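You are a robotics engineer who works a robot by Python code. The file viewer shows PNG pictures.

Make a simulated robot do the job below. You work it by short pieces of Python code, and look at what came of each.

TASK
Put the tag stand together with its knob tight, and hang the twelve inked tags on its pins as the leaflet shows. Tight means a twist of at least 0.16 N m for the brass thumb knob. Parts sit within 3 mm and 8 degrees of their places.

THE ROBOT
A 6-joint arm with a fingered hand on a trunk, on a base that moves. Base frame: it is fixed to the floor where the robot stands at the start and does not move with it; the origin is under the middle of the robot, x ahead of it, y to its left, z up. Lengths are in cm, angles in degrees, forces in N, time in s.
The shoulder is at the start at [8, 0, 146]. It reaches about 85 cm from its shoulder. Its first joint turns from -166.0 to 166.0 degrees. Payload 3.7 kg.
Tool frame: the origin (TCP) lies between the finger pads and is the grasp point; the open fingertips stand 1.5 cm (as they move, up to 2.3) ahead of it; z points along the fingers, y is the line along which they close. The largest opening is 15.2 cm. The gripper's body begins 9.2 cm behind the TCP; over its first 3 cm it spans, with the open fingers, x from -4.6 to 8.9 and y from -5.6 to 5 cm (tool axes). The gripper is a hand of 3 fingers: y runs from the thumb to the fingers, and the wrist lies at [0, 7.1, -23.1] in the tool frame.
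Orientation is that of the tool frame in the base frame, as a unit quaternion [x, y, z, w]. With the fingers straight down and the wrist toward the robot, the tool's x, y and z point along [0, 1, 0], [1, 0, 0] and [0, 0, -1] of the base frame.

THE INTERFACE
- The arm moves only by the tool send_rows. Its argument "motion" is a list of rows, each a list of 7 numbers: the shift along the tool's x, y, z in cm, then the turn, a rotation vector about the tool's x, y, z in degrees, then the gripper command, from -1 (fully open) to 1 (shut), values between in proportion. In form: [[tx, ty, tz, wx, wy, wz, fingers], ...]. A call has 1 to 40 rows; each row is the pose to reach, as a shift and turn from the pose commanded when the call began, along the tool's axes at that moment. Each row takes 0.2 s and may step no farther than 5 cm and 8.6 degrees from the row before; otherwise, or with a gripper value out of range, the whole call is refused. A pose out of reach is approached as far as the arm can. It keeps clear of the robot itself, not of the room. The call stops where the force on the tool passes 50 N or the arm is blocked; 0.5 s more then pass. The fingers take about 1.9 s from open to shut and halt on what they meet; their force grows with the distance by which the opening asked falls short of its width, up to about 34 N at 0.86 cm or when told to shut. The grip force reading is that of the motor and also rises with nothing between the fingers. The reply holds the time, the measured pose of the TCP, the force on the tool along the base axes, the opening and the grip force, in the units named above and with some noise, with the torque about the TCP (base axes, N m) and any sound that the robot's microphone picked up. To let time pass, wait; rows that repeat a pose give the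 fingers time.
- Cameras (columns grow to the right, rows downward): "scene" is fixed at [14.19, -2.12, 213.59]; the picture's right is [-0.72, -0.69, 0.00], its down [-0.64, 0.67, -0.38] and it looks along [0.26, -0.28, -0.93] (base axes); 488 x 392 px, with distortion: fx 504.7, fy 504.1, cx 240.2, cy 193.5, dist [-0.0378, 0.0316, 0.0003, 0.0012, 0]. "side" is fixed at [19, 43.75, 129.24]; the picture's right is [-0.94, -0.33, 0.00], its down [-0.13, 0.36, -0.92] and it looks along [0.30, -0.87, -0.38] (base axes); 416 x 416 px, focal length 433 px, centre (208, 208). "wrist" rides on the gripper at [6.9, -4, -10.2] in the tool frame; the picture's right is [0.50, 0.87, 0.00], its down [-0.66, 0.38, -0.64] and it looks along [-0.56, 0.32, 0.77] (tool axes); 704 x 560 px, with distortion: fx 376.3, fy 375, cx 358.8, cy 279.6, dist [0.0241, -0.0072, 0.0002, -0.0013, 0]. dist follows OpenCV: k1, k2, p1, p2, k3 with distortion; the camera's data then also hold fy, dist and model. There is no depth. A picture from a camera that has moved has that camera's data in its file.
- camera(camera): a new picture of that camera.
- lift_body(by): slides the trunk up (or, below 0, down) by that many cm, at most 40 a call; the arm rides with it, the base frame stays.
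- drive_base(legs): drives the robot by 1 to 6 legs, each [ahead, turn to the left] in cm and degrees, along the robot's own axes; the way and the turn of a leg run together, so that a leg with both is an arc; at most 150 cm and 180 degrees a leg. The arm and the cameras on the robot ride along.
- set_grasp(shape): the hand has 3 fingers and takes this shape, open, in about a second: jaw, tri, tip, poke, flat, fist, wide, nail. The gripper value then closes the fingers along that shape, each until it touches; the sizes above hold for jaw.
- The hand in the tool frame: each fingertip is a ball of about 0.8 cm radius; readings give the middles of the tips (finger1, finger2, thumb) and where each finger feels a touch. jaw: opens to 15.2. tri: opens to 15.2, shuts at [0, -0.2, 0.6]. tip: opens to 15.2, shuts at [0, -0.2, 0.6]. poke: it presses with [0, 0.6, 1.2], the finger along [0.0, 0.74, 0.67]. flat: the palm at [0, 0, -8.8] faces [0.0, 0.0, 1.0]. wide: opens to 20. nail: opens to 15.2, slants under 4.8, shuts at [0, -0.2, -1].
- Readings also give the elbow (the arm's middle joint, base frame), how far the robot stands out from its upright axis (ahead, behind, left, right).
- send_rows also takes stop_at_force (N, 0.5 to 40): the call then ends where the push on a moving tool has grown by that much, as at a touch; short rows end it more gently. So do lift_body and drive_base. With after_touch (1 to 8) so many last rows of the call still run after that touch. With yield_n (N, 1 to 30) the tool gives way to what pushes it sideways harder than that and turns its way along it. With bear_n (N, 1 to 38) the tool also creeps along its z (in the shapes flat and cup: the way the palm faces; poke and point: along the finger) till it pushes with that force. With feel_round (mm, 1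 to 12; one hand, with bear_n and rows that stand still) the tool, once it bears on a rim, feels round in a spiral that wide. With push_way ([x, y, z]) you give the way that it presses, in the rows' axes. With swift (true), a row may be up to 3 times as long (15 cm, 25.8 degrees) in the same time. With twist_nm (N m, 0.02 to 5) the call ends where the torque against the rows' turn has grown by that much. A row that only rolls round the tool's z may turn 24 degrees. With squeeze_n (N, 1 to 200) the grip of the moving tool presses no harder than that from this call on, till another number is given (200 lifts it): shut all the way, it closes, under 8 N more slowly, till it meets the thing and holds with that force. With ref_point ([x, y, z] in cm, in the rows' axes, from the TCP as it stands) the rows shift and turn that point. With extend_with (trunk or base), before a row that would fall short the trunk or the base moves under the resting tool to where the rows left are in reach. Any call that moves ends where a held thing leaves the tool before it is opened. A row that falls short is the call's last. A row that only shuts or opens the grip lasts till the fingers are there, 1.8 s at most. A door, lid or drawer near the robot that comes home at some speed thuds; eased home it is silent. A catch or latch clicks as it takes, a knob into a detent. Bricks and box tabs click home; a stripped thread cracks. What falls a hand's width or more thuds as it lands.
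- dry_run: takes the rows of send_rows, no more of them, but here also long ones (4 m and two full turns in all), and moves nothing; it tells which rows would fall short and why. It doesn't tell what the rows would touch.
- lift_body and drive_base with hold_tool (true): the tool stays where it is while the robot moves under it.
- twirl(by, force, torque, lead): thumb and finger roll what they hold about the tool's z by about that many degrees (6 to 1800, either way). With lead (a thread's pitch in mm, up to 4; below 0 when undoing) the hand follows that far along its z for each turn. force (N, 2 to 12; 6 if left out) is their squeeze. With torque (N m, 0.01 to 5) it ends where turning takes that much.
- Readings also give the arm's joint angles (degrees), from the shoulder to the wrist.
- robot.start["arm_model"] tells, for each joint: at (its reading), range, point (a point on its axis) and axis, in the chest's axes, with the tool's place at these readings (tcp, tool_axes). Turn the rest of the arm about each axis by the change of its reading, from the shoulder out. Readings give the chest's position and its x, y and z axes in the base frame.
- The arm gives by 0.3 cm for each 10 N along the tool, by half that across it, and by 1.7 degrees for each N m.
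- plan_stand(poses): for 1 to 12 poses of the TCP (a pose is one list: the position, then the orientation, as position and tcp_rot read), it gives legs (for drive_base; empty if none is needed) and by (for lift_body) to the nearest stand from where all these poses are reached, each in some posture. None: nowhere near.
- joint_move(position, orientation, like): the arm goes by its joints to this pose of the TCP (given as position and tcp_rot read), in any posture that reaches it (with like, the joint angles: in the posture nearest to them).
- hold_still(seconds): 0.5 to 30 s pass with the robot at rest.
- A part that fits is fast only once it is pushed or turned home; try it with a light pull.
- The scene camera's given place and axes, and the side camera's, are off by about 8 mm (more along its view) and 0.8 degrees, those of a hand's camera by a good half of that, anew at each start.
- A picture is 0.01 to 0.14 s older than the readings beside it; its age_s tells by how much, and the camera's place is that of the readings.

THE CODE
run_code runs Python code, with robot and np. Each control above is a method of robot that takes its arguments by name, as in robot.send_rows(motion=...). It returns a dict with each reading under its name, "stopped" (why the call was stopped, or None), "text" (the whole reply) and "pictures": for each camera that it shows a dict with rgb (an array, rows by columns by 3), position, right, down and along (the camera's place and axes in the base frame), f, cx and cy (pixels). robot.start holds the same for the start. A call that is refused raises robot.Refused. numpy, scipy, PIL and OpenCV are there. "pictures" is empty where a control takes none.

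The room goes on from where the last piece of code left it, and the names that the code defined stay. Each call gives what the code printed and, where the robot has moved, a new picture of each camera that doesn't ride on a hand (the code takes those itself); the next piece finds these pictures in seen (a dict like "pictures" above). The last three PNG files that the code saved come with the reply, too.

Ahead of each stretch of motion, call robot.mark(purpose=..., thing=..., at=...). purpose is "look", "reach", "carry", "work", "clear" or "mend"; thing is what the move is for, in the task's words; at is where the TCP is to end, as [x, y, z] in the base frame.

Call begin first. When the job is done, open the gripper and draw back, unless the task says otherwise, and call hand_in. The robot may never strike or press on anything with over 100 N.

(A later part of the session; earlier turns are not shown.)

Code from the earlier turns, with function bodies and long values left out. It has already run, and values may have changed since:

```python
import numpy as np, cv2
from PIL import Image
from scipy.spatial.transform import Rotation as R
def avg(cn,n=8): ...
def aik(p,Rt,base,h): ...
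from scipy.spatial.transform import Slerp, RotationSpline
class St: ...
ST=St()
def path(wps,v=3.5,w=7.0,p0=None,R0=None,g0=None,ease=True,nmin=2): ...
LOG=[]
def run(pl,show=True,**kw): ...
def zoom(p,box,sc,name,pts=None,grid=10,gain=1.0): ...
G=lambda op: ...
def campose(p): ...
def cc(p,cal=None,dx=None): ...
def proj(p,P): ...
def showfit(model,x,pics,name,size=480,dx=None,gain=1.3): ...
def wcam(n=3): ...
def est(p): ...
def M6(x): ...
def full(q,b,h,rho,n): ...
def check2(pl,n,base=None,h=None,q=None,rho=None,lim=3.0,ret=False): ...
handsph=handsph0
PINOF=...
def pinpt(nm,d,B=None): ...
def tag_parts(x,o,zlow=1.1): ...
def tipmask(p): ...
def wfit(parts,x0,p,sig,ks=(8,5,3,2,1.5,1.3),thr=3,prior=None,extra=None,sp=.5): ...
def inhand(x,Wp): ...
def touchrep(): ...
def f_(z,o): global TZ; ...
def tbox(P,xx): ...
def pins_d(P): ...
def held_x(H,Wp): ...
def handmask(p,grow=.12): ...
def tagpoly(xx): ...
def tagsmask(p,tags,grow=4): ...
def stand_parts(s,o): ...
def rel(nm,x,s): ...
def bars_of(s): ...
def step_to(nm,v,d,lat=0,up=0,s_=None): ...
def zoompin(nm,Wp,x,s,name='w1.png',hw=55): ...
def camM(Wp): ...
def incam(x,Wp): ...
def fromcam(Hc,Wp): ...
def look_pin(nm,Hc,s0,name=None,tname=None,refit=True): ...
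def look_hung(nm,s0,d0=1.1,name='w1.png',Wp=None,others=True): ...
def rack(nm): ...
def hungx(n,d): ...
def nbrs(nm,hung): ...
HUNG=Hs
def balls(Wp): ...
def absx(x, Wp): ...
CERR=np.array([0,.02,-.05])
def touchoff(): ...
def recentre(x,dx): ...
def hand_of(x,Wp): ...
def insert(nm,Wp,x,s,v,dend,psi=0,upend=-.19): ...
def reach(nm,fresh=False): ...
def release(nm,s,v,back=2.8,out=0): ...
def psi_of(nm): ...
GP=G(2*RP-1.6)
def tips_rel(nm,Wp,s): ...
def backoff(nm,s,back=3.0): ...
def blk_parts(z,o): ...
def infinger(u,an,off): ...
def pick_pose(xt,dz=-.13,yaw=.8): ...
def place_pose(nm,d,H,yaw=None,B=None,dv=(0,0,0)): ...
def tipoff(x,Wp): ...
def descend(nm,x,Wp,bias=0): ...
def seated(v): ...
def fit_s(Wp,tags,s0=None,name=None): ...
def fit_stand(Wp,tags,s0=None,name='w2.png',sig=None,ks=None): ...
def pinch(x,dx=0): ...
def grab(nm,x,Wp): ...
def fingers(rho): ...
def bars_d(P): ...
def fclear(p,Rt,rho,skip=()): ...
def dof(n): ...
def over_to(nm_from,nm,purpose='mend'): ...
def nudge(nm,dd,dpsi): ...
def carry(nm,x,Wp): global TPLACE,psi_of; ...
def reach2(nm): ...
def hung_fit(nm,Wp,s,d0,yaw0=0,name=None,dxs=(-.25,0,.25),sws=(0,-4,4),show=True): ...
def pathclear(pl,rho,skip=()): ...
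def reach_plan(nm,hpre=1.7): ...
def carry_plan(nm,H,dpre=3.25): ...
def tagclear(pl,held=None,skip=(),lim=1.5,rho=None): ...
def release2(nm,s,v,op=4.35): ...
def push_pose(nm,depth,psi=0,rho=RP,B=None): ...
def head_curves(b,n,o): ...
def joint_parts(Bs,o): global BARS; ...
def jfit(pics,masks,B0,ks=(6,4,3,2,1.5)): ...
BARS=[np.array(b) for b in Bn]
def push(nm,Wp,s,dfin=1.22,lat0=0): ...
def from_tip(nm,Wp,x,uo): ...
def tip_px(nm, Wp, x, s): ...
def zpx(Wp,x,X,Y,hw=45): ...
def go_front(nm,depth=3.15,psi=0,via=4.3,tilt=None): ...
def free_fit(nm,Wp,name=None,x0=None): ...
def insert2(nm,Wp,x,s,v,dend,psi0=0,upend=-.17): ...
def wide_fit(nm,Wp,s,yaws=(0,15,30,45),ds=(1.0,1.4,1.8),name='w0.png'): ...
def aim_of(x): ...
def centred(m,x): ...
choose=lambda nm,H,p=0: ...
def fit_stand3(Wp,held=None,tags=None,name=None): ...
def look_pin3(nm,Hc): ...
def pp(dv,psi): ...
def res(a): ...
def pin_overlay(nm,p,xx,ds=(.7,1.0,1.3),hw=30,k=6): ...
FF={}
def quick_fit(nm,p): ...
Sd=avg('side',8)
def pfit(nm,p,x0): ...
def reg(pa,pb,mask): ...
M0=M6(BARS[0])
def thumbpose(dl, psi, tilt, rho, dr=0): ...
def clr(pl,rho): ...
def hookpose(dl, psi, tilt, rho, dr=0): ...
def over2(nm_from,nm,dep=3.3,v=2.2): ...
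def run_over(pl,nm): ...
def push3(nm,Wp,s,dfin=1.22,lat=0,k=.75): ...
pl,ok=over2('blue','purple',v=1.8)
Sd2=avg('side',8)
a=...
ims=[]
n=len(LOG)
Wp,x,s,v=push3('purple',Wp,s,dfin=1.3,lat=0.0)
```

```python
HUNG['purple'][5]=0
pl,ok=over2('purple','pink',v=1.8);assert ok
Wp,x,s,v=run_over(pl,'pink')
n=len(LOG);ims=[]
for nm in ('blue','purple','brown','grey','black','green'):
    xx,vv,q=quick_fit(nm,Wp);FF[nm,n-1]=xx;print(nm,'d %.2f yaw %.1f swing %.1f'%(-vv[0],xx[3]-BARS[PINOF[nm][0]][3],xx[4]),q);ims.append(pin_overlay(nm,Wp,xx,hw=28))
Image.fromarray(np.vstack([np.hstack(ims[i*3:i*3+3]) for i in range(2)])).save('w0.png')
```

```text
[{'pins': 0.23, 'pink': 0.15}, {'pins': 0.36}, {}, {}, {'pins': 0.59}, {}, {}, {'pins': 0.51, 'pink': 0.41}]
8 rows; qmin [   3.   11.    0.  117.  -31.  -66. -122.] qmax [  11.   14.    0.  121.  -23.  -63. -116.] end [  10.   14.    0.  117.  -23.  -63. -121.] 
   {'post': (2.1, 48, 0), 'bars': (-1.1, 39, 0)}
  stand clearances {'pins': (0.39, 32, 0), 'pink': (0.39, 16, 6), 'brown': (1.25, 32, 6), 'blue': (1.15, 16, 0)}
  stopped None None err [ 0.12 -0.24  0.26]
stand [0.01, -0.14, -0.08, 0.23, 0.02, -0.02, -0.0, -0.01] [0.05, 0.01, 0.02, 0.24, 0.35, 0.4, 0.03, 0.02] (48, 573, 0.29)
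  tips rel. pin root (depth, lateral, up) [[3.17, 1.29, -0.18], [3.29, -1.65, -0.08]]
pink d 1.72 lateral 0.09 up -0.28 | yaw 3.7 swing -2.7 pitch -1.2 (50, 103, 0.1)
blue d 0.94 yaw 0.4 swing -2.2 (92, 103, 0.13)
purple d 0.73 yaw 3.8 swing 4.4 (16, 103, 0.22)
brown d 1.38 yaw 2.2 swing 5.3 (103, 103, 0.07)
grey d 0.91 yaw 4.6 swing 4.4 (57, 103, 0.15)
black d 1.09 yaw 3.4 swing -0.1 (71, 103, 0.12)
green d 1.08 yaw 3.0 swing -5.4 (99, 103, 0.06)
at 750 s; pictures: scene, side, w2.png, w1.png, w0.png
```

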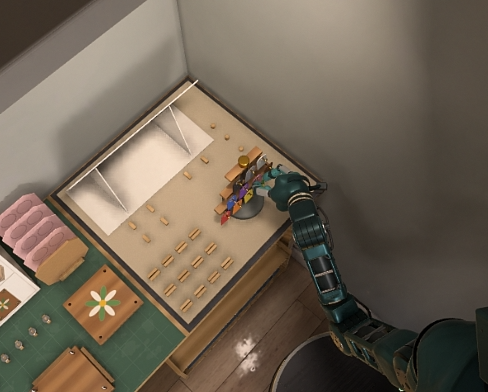

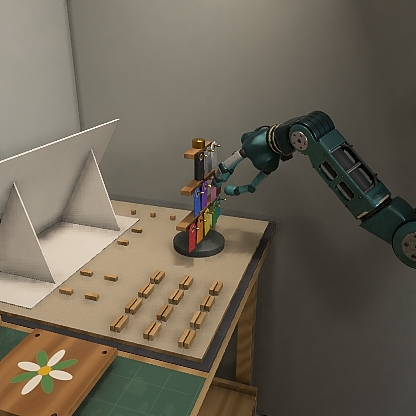

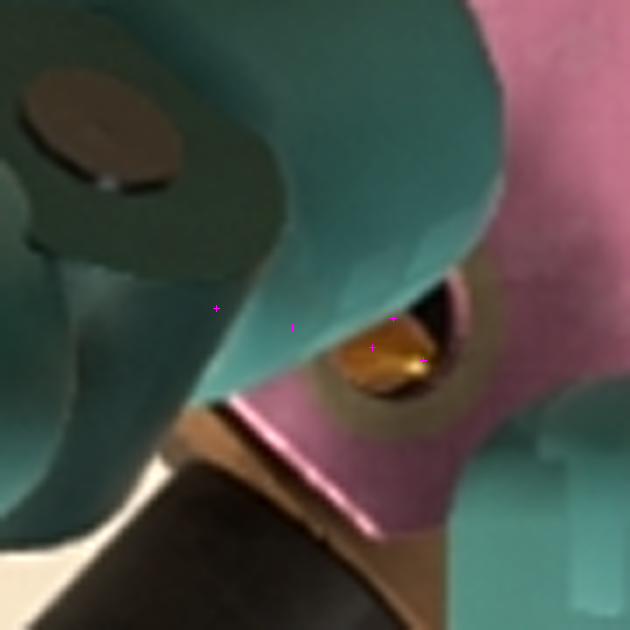

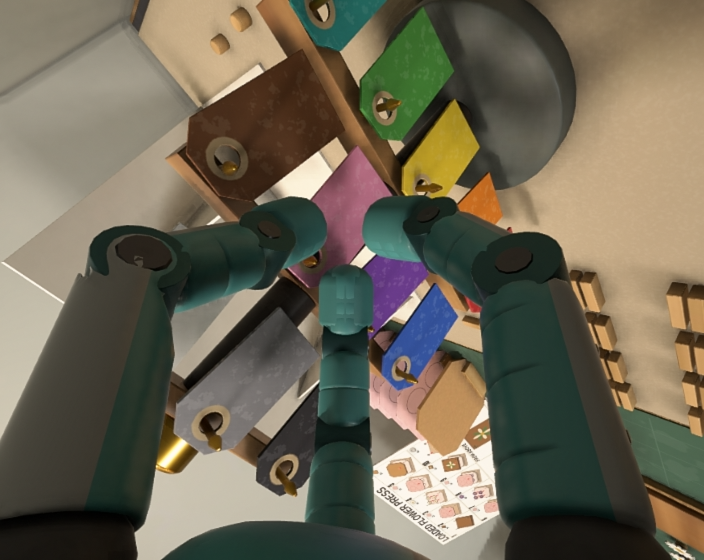

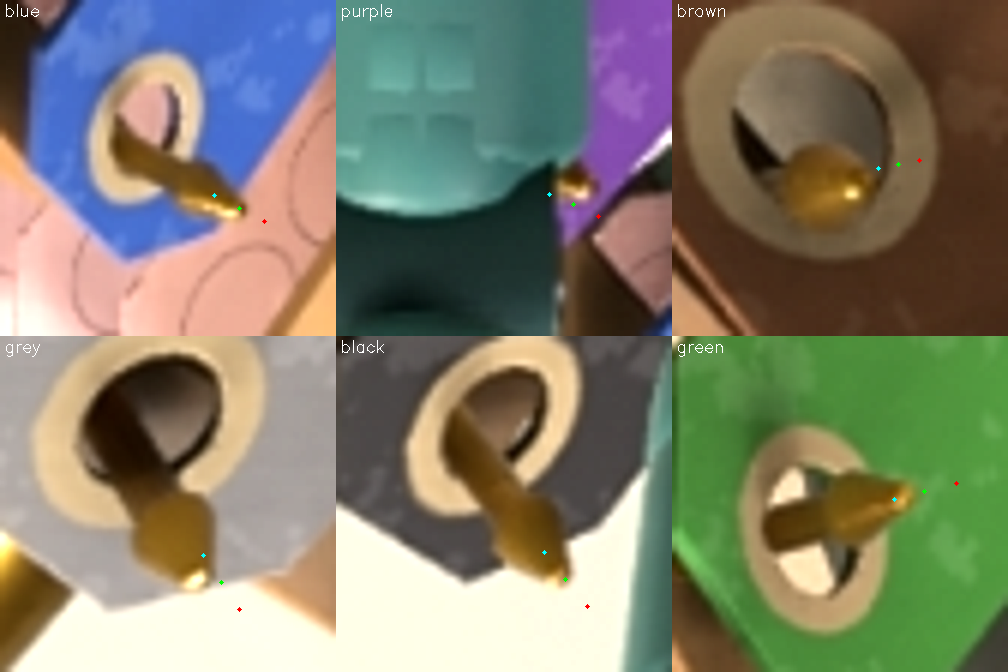

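```python
for nm in ('blue','brown','green'): HUNG[nm]=FF[nm,n-1].copy()
Wp,x,s,v=push3('pink',Wp,s,dfin=1.22,lat=0.05,k=.5)
```

```text
tips rel. pin root (depth, lateral, up) [[3.17, 1.29, -0.18], [3.29, -1.65, -0.08]]
  shift [ 1.18  0.14 -0.17] err [ 0.07 -0.3   0.15]
  stopped None None err [-0.01 -0.23  0.21] [1.68 1.65 1.79]
stand [-0.06, -0.06, -0.05, 0.27, 0.15, 0.05, 0.01, 0.01] [0.04, 0.01, 0.01, 0.23, 0.34, 0.4, 0.02, 0.02] (61, 573, 0.44)
  tips rel. pin root (depth, lateral, up) [[1.99, 1.53, -0.39], [2.11, -1.41, -0.3]]
pink d 1.10 lateral 0.16 up -0.28 | yaw 2.5 swing -4.6 pitch -1.8 (49, 103, 0.12)
at 752 s; pictures: scene, side, w0.png, w2.png, w1.png
```

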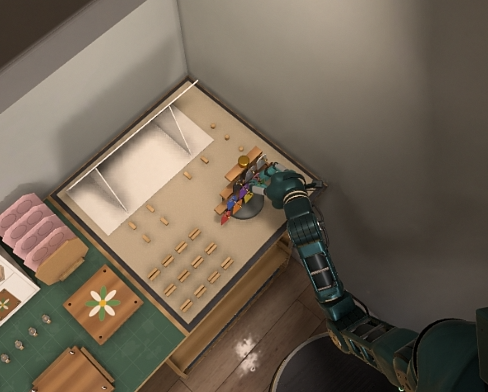

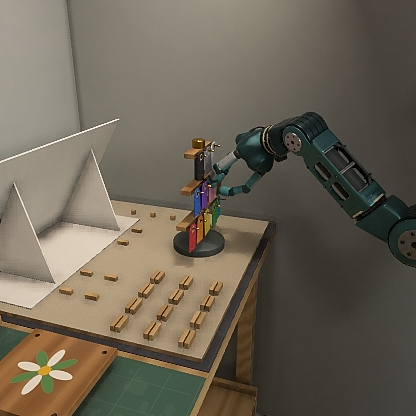

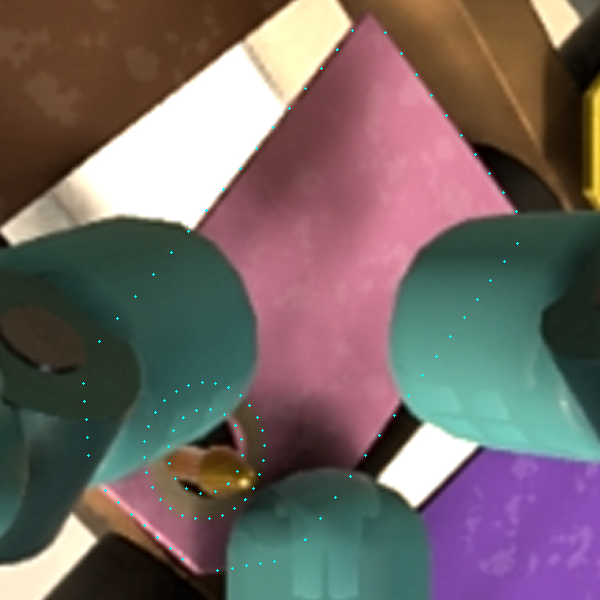

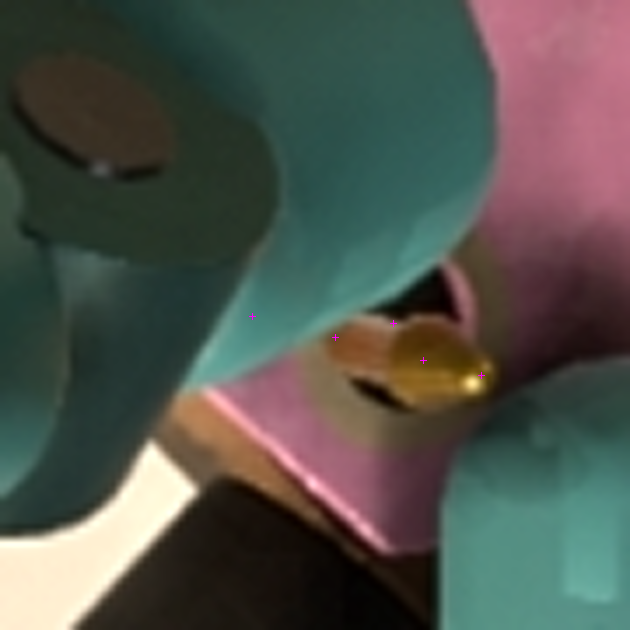

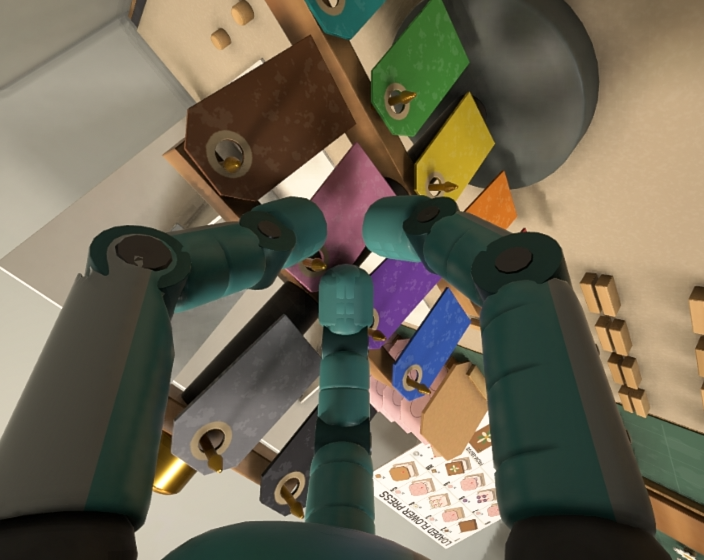

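```python
HUNG['pink'][5]=0
pl,ok=over2('pink','brown',v=1.8);assert ok
Wp,x,s,v=run_over(pl,'brown')
n=len(LOG);ims=[]
for nm in ('blue','purple','white','grey','teal','green'):
    xx,vv,q=quick_fit(nm,Wp);FF[nm,n-1]=xx;print(nm,'d %.2f yaw %.1f swing %.1f'%(-vv[0],xx[3]-BARS[PINOF[nm][0]][3],xx[4]),q);ims.append(pin_overlay(nm,Wp,xx,hw=28,ds=(.4,.7,1.) if nm=='teal' else (.7,1,1.3)))
Image.fromarray(np.vstack([np.hstack(ims[i*3:i*3+3]) for i in range(2)])).save('w0.png')
```

```text
[{'pins': 0.19, 'purple': 0.39}, {'pins': 0.33}, {}, {}, {}, {}, {}, {'pins': 0.51}]
8 rows; qmin [  10.   12.    0.  114.  -24.  -63. -127.] qmax [  18.   16.    0.  119.  -16.  -60. -121.] end [  17.   16.    0.  114.  -16.  -60. -127.] 
   {'post': (2.0, 39, 0), 'bars': (-1.0, 48, 0)}
  stand clearances {'pins': (0.36, 32, 0), 'brown': (0.77, 16, 6), 'purple': (0.97, 16, 0)}
  stopped None None err [-0.11 -0.12  0.21]
stand [0.12, 0.01, -0.03, 0.26, 0.08, 0.03, 0.03, 0.01] [0.05, 0.02, 0.01, 0.25, 0.36, 0.4, 0.02, 0.02] (53, 573, 0.2)
  tips rel. pin root (depth, lateral, up) [[3.4, 1.44, -0.19], [3.52, -1.5, -0.09]]
brown d 1.46 lateral -0.15 up -0.28 | yaw 1.2 swing 4.8 pitch -0.2 (39, 103, 0.16)
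blue d 0.98 yaw 0.3 swing -3.9 (68, 103, 0.08)
purple d 0.99 yaw 1.3 swing 5.5 (97, 103, 0.11)
white d 0.56 yaw -0.7 swing -0.9 (47, 103, 0.16)
grey d 1.04 yaw 3.0 swing 2.6 (68, 103, 0.14)
teal d 0.26 yaw 1.6 swing -5.2 (100, 103, 0.1)
green d 1.04 yaw 2.8 swing -4.8 (82, 103, 0.09)
at 754 s; pictures: scene, side, w2.png, w1.png, w0.png
```

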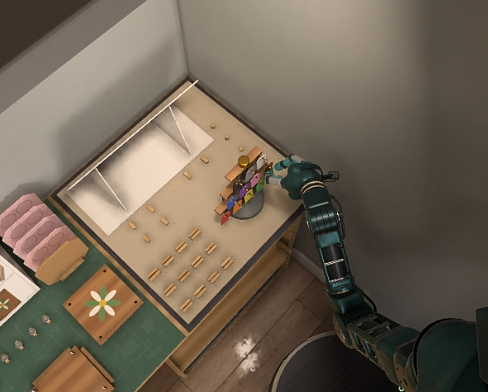

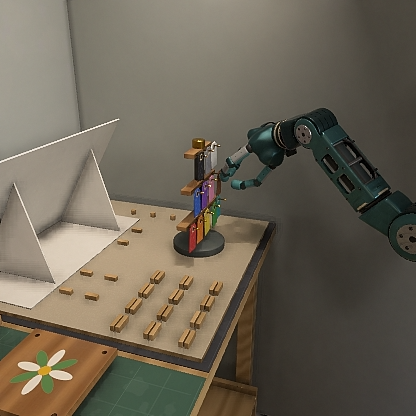

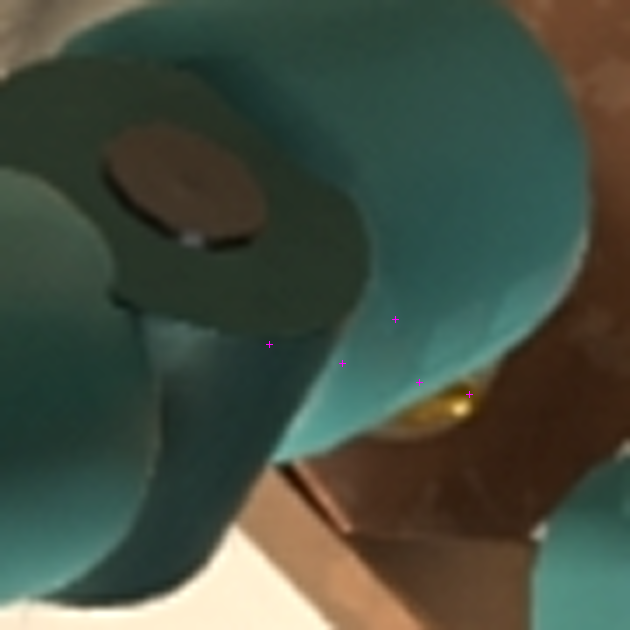

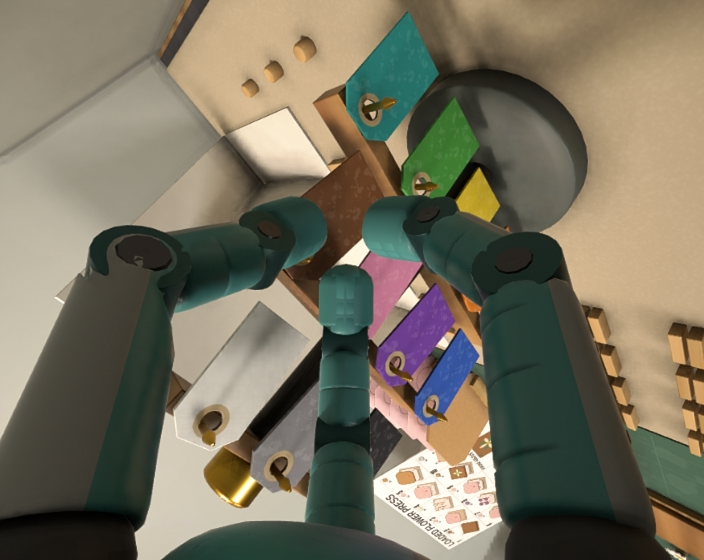

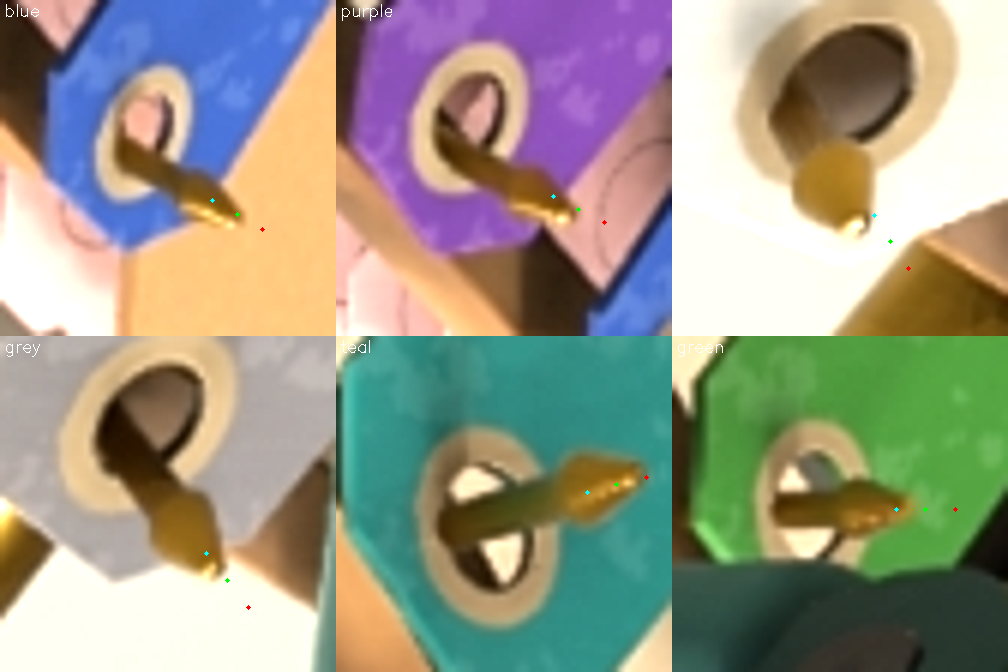

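```python
for nm in ('blue','purple'): HUNG[nm]=FF[nm,n-1].copy()
Wp,x,s,v=push3('brown',Wp,s,dfin=1.27,lat=-0.02,k=.6)
```

```text
tips rel. pin root (depth, lateral, up) [[3.4, 1.44, -0.19], [3.52, -1.5, -0.09]]
  shift [ 1.27  0.03 -0.16] err [-0.1  -0.09  0.15]
  stopped None None err [-0.12 -0.23  0.12] [1.68 1.65 1.79]
stand [0.12, -0.07, 0.01, 0.36, 0.22, -0.01, 0.02, 0.01] [0.05, 0.02, 0.01, 0.24, 0.33, 0.4, 0.02, 0.02] (62, 573, 0.16)
  tips rel. pin root (depth, lateral, up) [[2.22, 1.32, -0.43], [2.35, -1.62, -0.33]]
brown d 1.12 lateral -0.11 up -0.31 | yaw -0.7 swing 3.0 pitch -0.8 (48, 103, 0.33)
at 756 s; pictures: scene, side, w0.png, w2.png, w1.png
```

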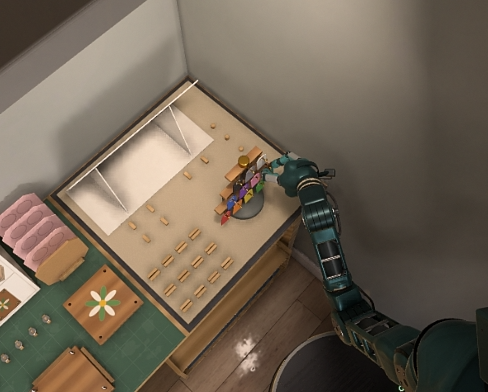

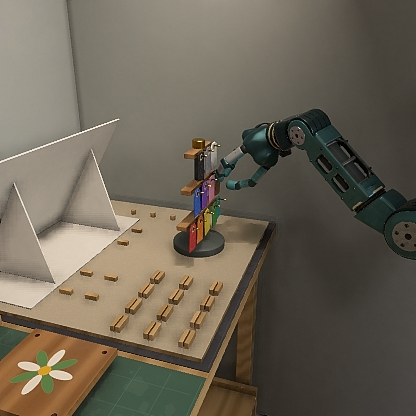

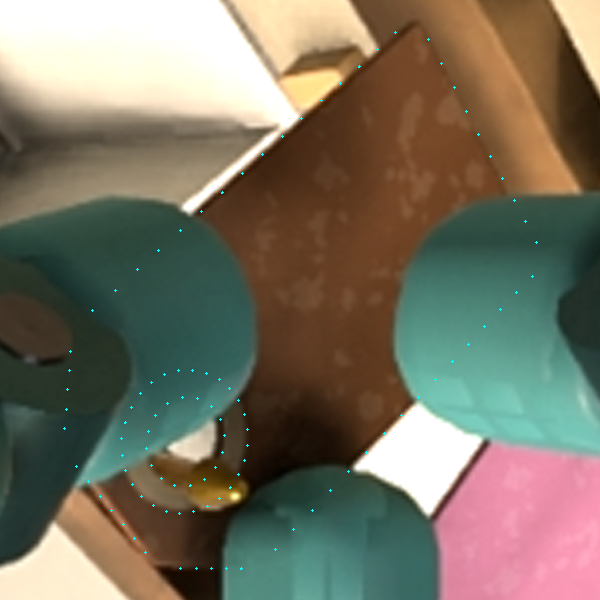

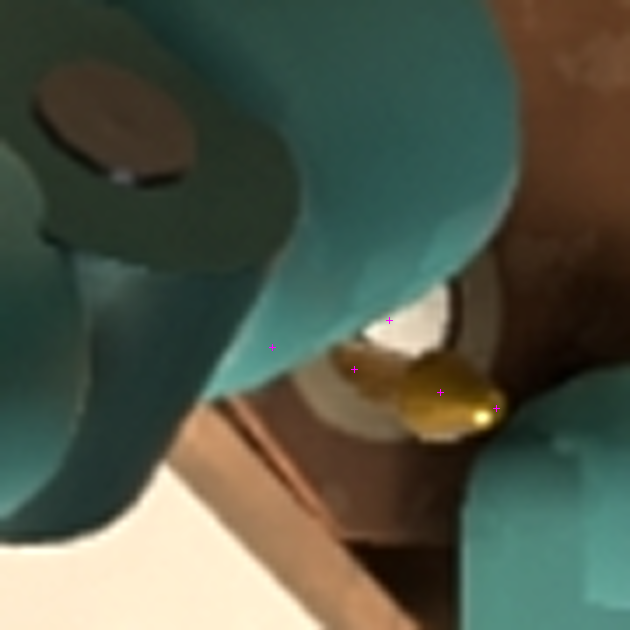

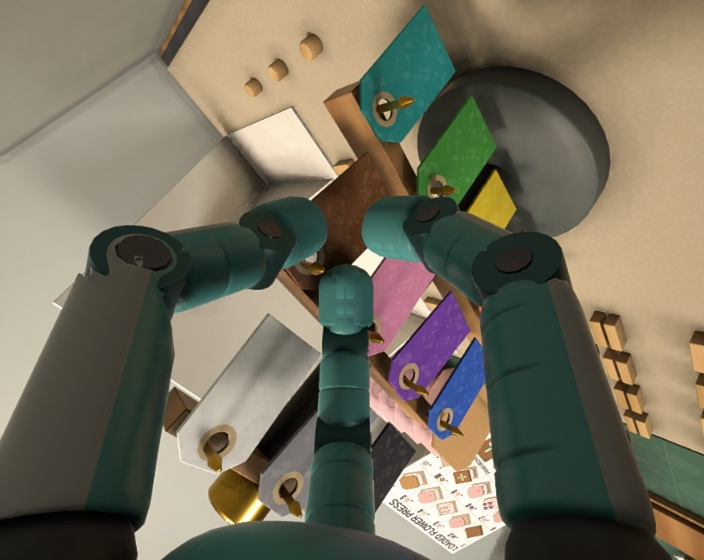

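```python
n=len(LOG);ims=[]
def fit_sw(nm,p,sws=(-5.5,0,5.5),ds=(.8,1.1,1.4)):
    B=BARS[PINOF[nm][0]];q_=dict(p);q_['tmask']=p['hm0'] if p.get('hm0') is not None else handmask(p,0);p['hm0']=q_['tmask'];res=[]
    for dd in ds:
        for sw in sws:
            for dz in (-.12,.12):
                xi=np.r_[pinpt(nm,dd)+[0,-1.9*np.radians(sw),-.28+dz],B[3],sw,0]
                x=wfit(lambda x,o:tag_parts(x,o,0),xi,q_,(.2,.2,.2,5,2,2.5),(5,3,2,1.4));q=wfit.q;res.append((q[0]-30*(q[2] or 1),x,q))
    res.sort(key=lambda a:-a[0]);_,x,q=res[0];v=M6(B).T@(x[:3]-pinpt(nm,0));print(nm,'d %.2f lat %.2f up %.2f yaw %.1f swing %.1f pitch %.1f'%(-v[0],v[1],v[2],x[3]-B[3],x[4],x[5]),q);return x
for nm,i in (('brown',n-1),('white',n-1),('white',n-2),('grey',n-1),('purple',n-1),('blue',n-1)):
    xx=fit_sw(nm,LOG[i]);FF[nm,i]=xx;ims.append(pin_overlay(nm,LOG[i],xx,hw=28))
Image.fromarray(np.vstack([np.hstack(ims[i*3:i*3+3]) for i in range(2)])).save('w0.png')
showfit(lambda x,c_:tag_parts(x,c_['position'],0)[:2],FF['white',n-1],[Wp],'w2.png',600)
```

```text
brown d 0.94 lat -0.20 up -0.31 yaw 0.7 swing 3.9 pitch -0.9 (43, 103, 0.13)
white d 0.62 lat -0.07 up -0.30 yaw -0.7 swing 3.5 pitch 0.3 (56, 103, 0.31)
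white d 0.55 lat 0.14 up -0.29 yaw -0.5 swing -5.1 pitch 5.2 (48, 103, 0.23)
grey d 0.91 lat -0.27 up -0.25 yaw 3.7 swing 4.5 pitch 0.7 (64, 103, 0.12)
purple d 1.06 lat -0.30 up -0.26 yaw 1.7 swing 5.6 pitch -0.5 (84, 103, 0.08)
blue d 0.96 lat 0.12 up -0.28 yaw 0.4 swing -5.0 pitch 0.2 (34, 103, 0.1)
at 756 s; pictures: w0.png, w2.png
```

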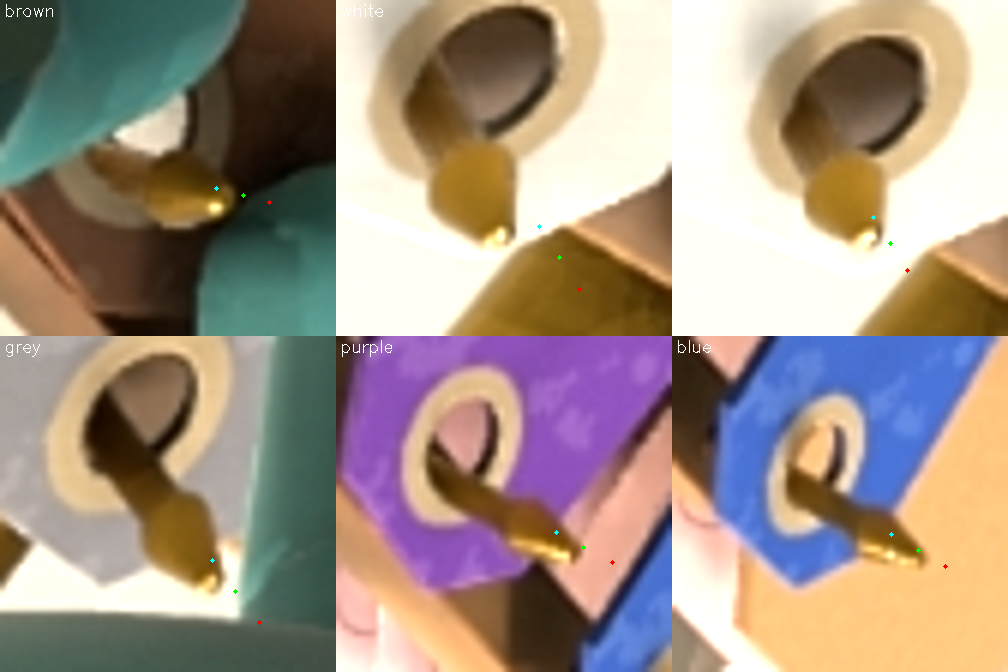

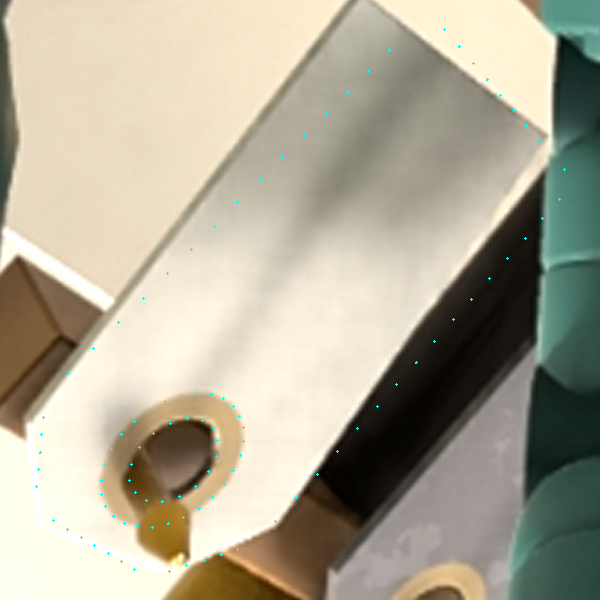

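```python
HUNG['brown']=np.r_[pinpt('brown',1.08)+[0,-.17,-.28],BARS[1][3]+.5,5,0]
HUNG['pink']=np.r_[pinpt('pink',1.0)+[0,.17,-.28],BARS[1][3]+2,-5,0]
HUNG['teal']=np.r_[pinpt('teal',.42)+M0@[0,.17,-.28],BARS[0][3]+1,-5.5,-.5]
out=[]
for psi in (16,22,27,32):
  for tilt in (38,45,52):
    for dr in (0,8,16,24):
      for rho in (2.2,2.6,3.,3.5):
        F,Rr=fingers(rho);n=len(F)//3;w={};hk=np.arange(n,2*n);ot=np.r_[0:n,2*n:3*n]
        for lat in np.arange(-1.6,-2.8,-.03):
            if min((bars_d(p+F[hk]@Rt.T)-Rr[hk]).min() for p,Rt in (hookpose((dp,lat,87.8),psi,tilt,rho,dr) for dp in(-.8,0)))>.25: break
        for i,dl in enumerate([(-.8,-3.0,87.8),(-.8,lat,87.8),(.2,lat,87.9),(1.3,-1.7,88.5)]):
            p,Rt=hookpose(dl,psi,tilt,rho,dr);P=p+F@Rt.T
            o={'obar':(bars_d(P)-Rr)[ot].min(),'pins':(pins_d(P)-Rr).min(),'z':(P[:,2]-Rr).min()-81.5,'base':(np.maximum(np.hypot(P[:,0]-50.83,P[:,1]+41.36)-6.2,P[:,2]-82.6)-Rr).min()}
            for k in('green','brown','pink','yellow'): o[k]=(tbox(P,HUNG[k])-Rr).min()
            o['oteal']=(tbox(P,HUNG['teal'])-Rr)[ot].min()
            for k,v_ in o.items(): w[k]=min(w.get(k,9),v_)
        sc=min(w.values())
        if sc<.3: continue
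        p,Rt=hookpose((-.8,-3.0,87.8),psi,tilt,rho,dr);sol=aik(p,Rt,ST.base,ST.h)
        if not sol: continue
        qn=min(sol,key=lambda x:np.abs(x-ST.q).max());dd,ii=full(qn,ST.base,ST.h,rho,3)
        out.append((dd['wall'],round(float(sc),2),round(float(lat),2),psi,tilt,dr,rho,qn.round(0).tolist(),{k:round(float(v_),2) for k,v_ in w.items() if v_<.8},dd['table2']))
for o in sorted([o for o in out if o[0]>1.5],key=lambda o:-o[2])[:40]: print(o)
```

```text
(2.2, 0.49, -1.72, 27, 52, 8, 3.5, [30.0, 36.0, 0.0, 69.0, 8.0, -94.0, -65.0], {'pins': 0.75, 'z': 0.49, 'green': 0.51}, 6.3)
(3.2, 0.59, -1.78, 27, 45, 8, 3.5, [28.0, 39.0, 0.0, 67.0, 2.0, -99.0, -64.0], {'pins': 0.59, 'green': 0.59}, 7.9)
(1.7, 0.58, -1.78, 32, 45, 8, 3.0, [29.0, 42.0, 0.0, 62.0, 3.0, -97.0, -70.0], {'green': 0.58}, 8.1)
(2.0, 0.83, -1.78, 32, 45, 8, 3.5, [29.0, 41.0, 0.0, 64.0, 3.0, -98.0, -70.0], {}, 7.9)
(2.4, 0.47, -1.81, 27, 52, 16, 3.0, [30.0, 35.0, 0.0, 70.0, 6.0, -90.0, -71.0], {'green': 0.47}, 5.5)
(3.9, 0.42, -1.84, 27, 38, 8, 3.5, [25.0, 42.0, 0.0, 64.0, -4.0, -103.0, -64.0], {'pins': 0.42, 'green': 0.66}, 9.5)
(2.7, 0.33, -1.84, 32, 38, 8, 2.6, [26.0, 46.0, 0.0, 58.0, -4.0, -100.0, -69.0], {'pins': 0.63, 'green': 0.33, 'oteal': 0.77}, 9.5)
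(2.8, 0.64, -1.84, 32, 38, 8, 3.0, [26.0, 45.0, 0.0, 59.0, -4.0, -100.0, -69.0], {'pins': 0.75, 'green': 0.64}, 9.5)
(3.1, 0.83, -1.84, 32, 38, 8, 3.5, [26.0, 44.0, 0.0, 61.0, -4.0, -101.0, -69.0], {}, 9.5)
(4.1, 0.63, -1.87, 22, 45, 16, 3.5, [27.0, 36.0, 0.0, 72.0, -1.0, -96.0, -65.0], {'z': 0.78, 'green': 0.63}, 7.0)
(2.6, 0.3, -1.87, 27, 45, 16, 2.2, [28.0, 40.0, 0.0, 66.0, -0.0, -94.0, -71.0], {'pins': 0.55, 'green': 0.37, 'oteal': 0.3}, 7.7)
(2.7, 0.32, -1.87, 27, 45, 16, 2.6, [28.0, 39.0, 0.0, 67.0, -0.0, -94.0, -71.0], {'green': 0.32, 'oteal': 0.74}, 7.5)
(2.9, 0.6, -1.87, 27, 45, 16, 3.0, [28.0, 38.0, 0.0, 68.0, -0.0, -95.0, -71.0], {'green': 0.6}, 7.3)
(3.1, 0.78, -1.87, 27, 45, 16, 3.5, [28.0, 37.0, 0.0, 69.0, -0.0, -95.0, -71.0], {'z': 0.78}, 7.0)
(1.9, 0.43, -1.87, 27, 52, 24, 2.2, [30.0, 35.0, 0.0, 70.0, 5.0, -85.0, -77.0], {'green': 0.64, 'oteal': 0.43}, 5.2)
(2.1, 0.59, -1.87, 27, 52, 24, 2.6, [30.0, 35.0, 0.0, 71.0, 5.0, -85.0, -77.0], {'green': 0.59}, 5.0)
(2.2, 0.81, -1.87, 27, 52, 24, 3.0, [30.0, 34.0, 0.0, 71.0, 5.0, -85.0, -78.0], {}, 4.7)
(1.7, 0.57, -1.87, 32, 45, 16, 2.2, [29.0, 42.0, 0.0, 63.0, 1.0, -92.0, -76.0], {'pins': 0.57, 'green': 0.73, 'oteal': 0.58}, 7.7)
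(1.8, 0.74, -1.87, 32, 45, 16, 2.6, [29.0, 41.0, 0.0, 64.0, 1.0, -93.0, -76.0], {'green': 0.74}, 7.5)
(2.0, 0.83, -1.87, 32, 45, 16, 3.0, [29.0, 40.0, 0.0, 65.0, 1.0, -93.0, -76.0], {}, 7.3)
(2.2, 0.78, -1.87, 32, 45, 16, 3.5, [29.0, 39.0, 0.0, 66.0, 1.0, -93.0, -76.0], {'z': 0.78}, 7.0)
(3.2, 0.41, -1.9, 22, 52, 24, 3.0, [29.0, 32.0, 0.0, 75.0, 3.0, -86.0, -71.0], {'green': 0.41}, 4.7)
(4.2, 0.32, -1.93, 22, 38, 16, 3.0, [25.0, 40.0, 0.0, 67.0, -7.0, -100.0, -65.0], {'pins': 0.63, 'green': 0.32}, 8.8)
(4.4, 0.77, -1.93, 22, 38, 16, 3.5, [25.0, 39.0, 0.0, 69.0, -7.0, -101.0, -65.0], {'green': 0.77}, 8.8)
(3.0, 0.38, -1.93, 27, 38, 16, 2.2, [25.0, 43.0, 0.0, 63.0, -6.0, -98.0, -70.0], {'pins': 0.38, 'green': 0.51, 'oteal': 0.39}, 9.0)
(3.2, 0.47, -1.93, 27, 38, 16, 2.6, [25.0, 42.0, 0.0, 64.0, -6.0, -98.0, -70.0], {'green': 0.47}, 8.9)
(3.3, 0.73, -1.93, 27, 38, 16, 3.0, [25.0, 42.0, 0.0, 65.0, -6.0, -99.0, -70.0], {'green': 0.73}, 8.8)
(3.5, 0.8, -1.93, 27, 38, 16, 3.5, [26.0, 41.0, 0.0, 67.0, -6.0, -99.0, -70.0], {}, 8.8)
(2.3, 0.58, -1.93, 27, 45, 24, 2.2, [28.0, 38.0, 0.0, 68.0, -2.0, -90.0, -77.0], {'pins': 0.79, 'oteal': 0.58}, 7.0)
(2.4, 0.79, -1.93, 27, 45, 24, 2.6, [28.0, 37.0, 0.0, 69.0, -2.0, -90.0, -77.0], {'pins': 0.79}, 6.8)
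(2.5, 0.79, -1.93, 27, 45, 24, 3.0, [28.0, 37.0, 0.0, 70.0, -2.0, -90.0, -77.0], {'pins': 0.79}, 6.5)
(2.7, 0.67, -1.93, 27, 45, 24, 3.5, [28.0, 36.0, 0.0, 71.0, -2.0, -90.0, -77.0], {'pins': 0.79, 'z': 0.67}, 6.2)
(2.2, 0.38, -1.93, 32, 38, 16, 2.2, [26.0, 45.0, 0.0, 60.0, -6.0, -96.0, -76.0], {'pins': 0.38, 'oteal': 0.67}, 9.0)
(2.3, 0.8, -1.93, 32, 38, 16, 2.6, [26.0, 44.0, 0.0, 61.0, -6.0, -96.0, -76.0], {}, 8.9)
(2.5, 0.8, -1.93, 32, 38, 16, 3.0, [26.0, 43.0, 0.0, 62.0, -6.0, -97.0, -76.0], {}, 8.8)
(2.6, 0.8, -1.93, 32, 38, 16, 3.5, [26.0, 42.0, 0.0, 64.0, -6.0, -97.0, -76.0], {}, 8.8)
(1.6, 0.79, -1.93, 32, 45, 24, 3.0, [29.0, 38.0, 0.0, 67.0, 0.0, -88.0, -83.0], {'pins': 0.79}, 6.5)
(1.7, 0.67, -1.93, 32, 45, 24, 3.5, [29.0, 38.0, 0.0, 68.0, 0.0, -89.0, -83.0], {'pins': 0.79, 'z': 0.67}, 6.2)
(4.9, 0.56, -1.96, 16, 45, 24, 3.5, [25.0, 33.0, 0.0, 77.0, -5.0, -94.0, -64.0], {'pins': 0.78, 'z': 0.67, 'green': 0.56}, 6.2)
(3.2, 0.3, -1.96, 22, 45, 24, 2.2, [27.0, 37.0, 0.0, 71.0, -3.0, -91.0, -71.0], {'pins': 0.79, 'green': 0.52, 'oteal': 0.3}, 7.0)
at 756 s; pictures: none, as the robot has not moved
```

```python
PSI,TL,DR,RH=27,45,16,3.0;GH=G(2*RH-1.6)
hp=lambda dl:hookpose(dl,PSI,TL,RH,DR)
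ax=M6(BARS[1])@[1,0,0];p0=ST.cp.copy();Pa,Ra=hp((3.0,-3.0,88.4));Pb,_=hp((.4,-3.25,87.85));Pc,_=hp((-.85,-2.85,87.8))
Rm=Slerp([0,1],R.from_matrix([ST.cR,Ra]))([.06,.55]).as_matrix()
pm=np.array([42.3,-48.9,92.2])
pl=[(p0-ax*.35,ST.cR,GP)]+path([(p0-ax*2.2,Rm[0],GP),(pm,Rm[1],(GP+GH)/2),(Pa-CERR,Ra,GH)],v=2.2,w=7.6,p0=p0-ax*.35,ease=False)
pl+=path([(Pb-CERR,Ra,GH),(Pc-CERR,Ra,GH)],v=1.2,p0=pl[-1][0],R0=Ra,g0=GH,ease=False)
check2(pl,3,lim=4)
def clr2(pl):
    for p,Rt,g in pl:
        rho=7.6*(1-g)/2+.8;F,Rr=fingers(rho);hp_,hr=handsph(rho);P=p+np.vstack([F,hp_[:6]])@Rt.T;Rr=np.r_[Rr,hr[:6]]
        o={'bar':bars_d(P)-Rr,'pins':pins_d(P)-Rr}
        for k in HUNG: o[k]=tbox(P,HUNG[k])-Rr
        print(p.round(1),{k:(round(float(v_.min()),2),int(v_.argmin())) for k,v_ in o.items() if v_.min()<1.2})
clr2(pl)
```

```text
17 rows; qmin [  17.   16.    0.   68.  -18. -101. -126.] qmax [ 30.  38.   0. 116.   0. -59. -70.] end [ 28.  38.   0.  68.  -0. -95. -70.] 
   {'wall': (2.7, 16, 14), 'post': (3.9, 37, 0), 'table': (2.2, 48, 15), 'bars': (-1.0, 39, 0)}
[ 46.3 -47.7  96.3] {'pins': (0.25, 32), 'pink': (0.75, 17), 'brown': (0.19, 16), 'white': (0.94, 20)}
[ 44.3 -47.7  96.3] {'pins': (1.1, 16)}
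[ 43.7 -47.8  96.1] {}
[ 43.1 -47.9  95.5] {}
[ 42.7 -48.2  94.7] {}
[ 42.5 -48.4  93.7] {}
[ 42.3 -48.7  92.8] {}
[ 42.3 -49.   91.9] {}
[ 42.4 -49.4  91.1] {}
[ 42.5 -49.9  90.1] {}
[ 42.7 -50.5  89.2] {'pins': (0.72, 16)}
[ 43.  -51.1  88.2] {'pins': (0.95, 16)}
[ 43.5 -51.8  87.1] {}
[ 44.4 -52.   86.8] {}
[ 45.4 -52.1  86.6] {'teal': (0.78, 16)}
[ 46.4 -52.1  86.5] {'teal': (0.63, 16)}
[ 47.3 -51.8  86.5] {'bar': (1.12, 17), 'teal': (0.69, 16), 'green': (0.88, 0)}
at 756 s; pictures: none, as the robot has not moved
```

```python
Pa,Ra=hp((3.4,-3.0,88.4));pm=np.array([41.9,-48.9,92.2])
pl=[(p0-ax*.35,ST.cR,GP)]+path([(p0-ax*2.2,Rm[0],GP),(pm,Rm[1],(GP+GH)/2),(Pa-CERR,Ra,GH)],v=2.2,w=7.6,p0=p0-ax*.35,ease=False)
pl+=path([(Pb-CERR,Ra,GH),(Pc-CERR,Ra,GH)],v=1.1,p0=pl[-1][0],R0=Ra,g0=GH,ease=False)
assert check2(pl,3,lim=3)
robot.mark(purpose='mend',thing='teal tag',at=Pc.round(1).tolist())
r=run(pl,show=False);print('stopped',r['stopped'],r.get('touch'),'err',(ST.p-ST.cp).round(2),np.hypot(*np.array(r['fingertips'])[:,:2].T).round(2))
Wp=wcam(3);Image.fromarray(Wp['rgb']).save('w1.png')
s=fit_stand(Wp,list(HUNG.values()),name='w0.png')
def tipS(Wp,s,i=1):
    c_,Rc=campose(Wp);t=Wp['tips'][i];u=t[:2]/np.hypot(*t[:2]);S=c_+Rc@np.r_[t[:2]+.283*u,t[2]-.14];B=bars_of(s)[0];v=M6(B).T@(S-pinpt('teal',0,B));return np.array([-v[0],v[1],v[2]+89.74])
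print([tipS(Wp,s,i).round(2) for i in range(3)])
xt=fit_sw('teal',Wp,sws=(-5.5,),ds=(.3,.5))
```

```text
17 rows; qmin [  17.   16.    0.   68.  -18. -102. -126.] qmax [ 31.  38.   0. 116.   0. -59. -70.] end [ 28.  38.   0.  68.  -0. -95. -70.] 
   {'wall': (2.7, 16, 14), 'table': (2.2, 48, 15), 'bars': (-1.0, 39, 0)}
stopped None None err [-0.01 -0.06  0.24] [2.98 3.01 2.9 ]
Traceback (most recent call last):
  File "code247", line 5, in fit_stand
    return _fit_stand(Wp,tags,S0,name=name,sig=(.12,.12,.1,.3,.4,.4,.03,.03),ks=(6,4,3,2,1.5,1.3))
  File "code216", line 39, in fit_stand
    s=wfit(stand_parts,s0,p,sig,ks);print('stand',s.round(2).tolist(),wfit.sd.round(2).tolist(),wfit.q)
  File "code196", line 31, in wfit
    r=least_squares(res,x,x_scale=np.minimum(sig,1),max_nfev=12);x=r.x
  File "code196", line 29, in res
    e=((proj(c_,parts(x,c_['position'])[0])-u)*n).sum(1)[ok]*w/max(sp,k/5)
        ~~~~~~~~~~~~~~~~~~~~~~~~~~~~~~~~~~~^~
ValueError: operands could not be broadcast together with shapes (573,2) (511,2)
at 760 s; pictures: scene, side, w1.png
```

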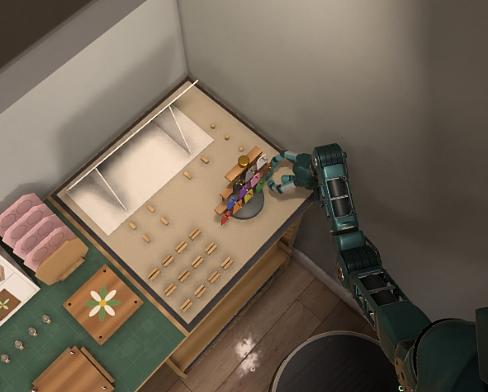

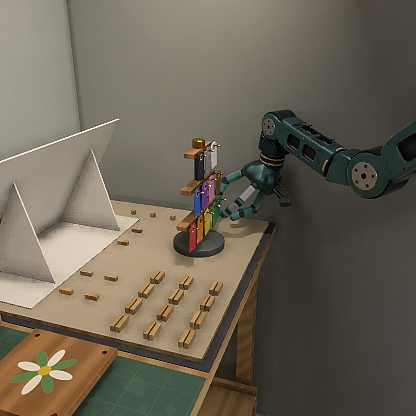

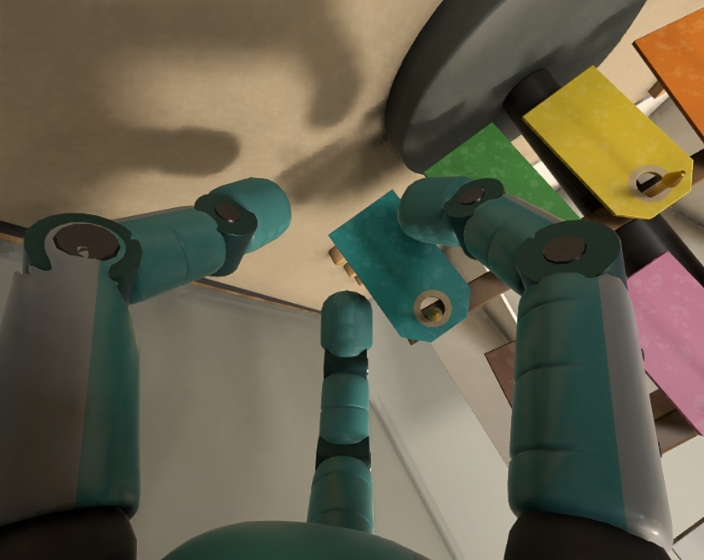

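```python
def tipS(Wp,s,i=1):
    c_,Rc=campose(Wp);t=Wp['tips'][i];u=t[:2]/np.hypot(*t[:2]);S=c_+Rc@np.r_[t[:2]+.283*u,t[2]-.14];B=bars_of(s)[0];v=M6(B).T@(S-pinpt('teal',0,B));return np.array([-v[0],v[1],v[2]+89.74])
try: s=fit_stand3(Wp,None)
except Exception as e: print(e);s=np.zeros(8)
xt=fit_sw('teal',Wp,sws=(-5.5,),ds=(.3,.5));xy=fit_sw('yellow',Wp,sws=(-5.5,),ds=(.8,1.1))
print([tipS(Wp,np.zeros(8),i).round(2) for i in range(3)])
showfit(lambda x,c_:tag_parts(x,c_['position'],0)[:2],xt,[Wp],'w0.png',600)
c_=cc(Wp);cT,Rc=campose(Wp);F,Rr=fingers(3.0);n=len(F)//3
S=cT+Rc@F[n];th=np.linspace(0,2*np.pi,30);dv=S-c_['position'];dv/=np.linalg.norm(dv);e1=np.cross(dv,[0,0,1]);e1/=np.linalg.norm(e1);e2=np.cross(dv,e1)
circ=[cT+Rc@F[n+j]+1.02*(np.cos(t)*e1+np.sin(t)*e2) for j in (0,4) for t in th]
bar=[BARS[0][:3]+M0@[a,-10,c] for a in(-1.1,1.1) for c in (0,-1)]
zoom(Wp,(300,180,500,400),5,'w2.png',pts=proj(c_,np.array(circ+bar)),grid=0,gain=1.5)
print(est(Wp)[0]-ST.cp, campose(Wp)[0]-ST.cp)
```

```text
stand3 [ 0.02  0.   -0.04] 15
teal d 0.24 lat 0.16 up -0.35 yaw 2.0 swing -5.5 pitch -1.3 (89, 103, 0.1)
yellow d 0.86 lat 0.19 up -0.35 yaw 3.0 swing -5.0 pitch -0.5 (100, 103, 0.17)
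[array([ 2.56,  1.48, 86.8 ]), array([-0.85, -2.89, 87.9 ]), array([ 3.22, -3.4 , 84.09])]
[-0.01568524 -0.04050721  0.15235725] [-0.01768592 -0.01961962  0.06010175]
at 760 s; pictures: w0.png, w2.png
```

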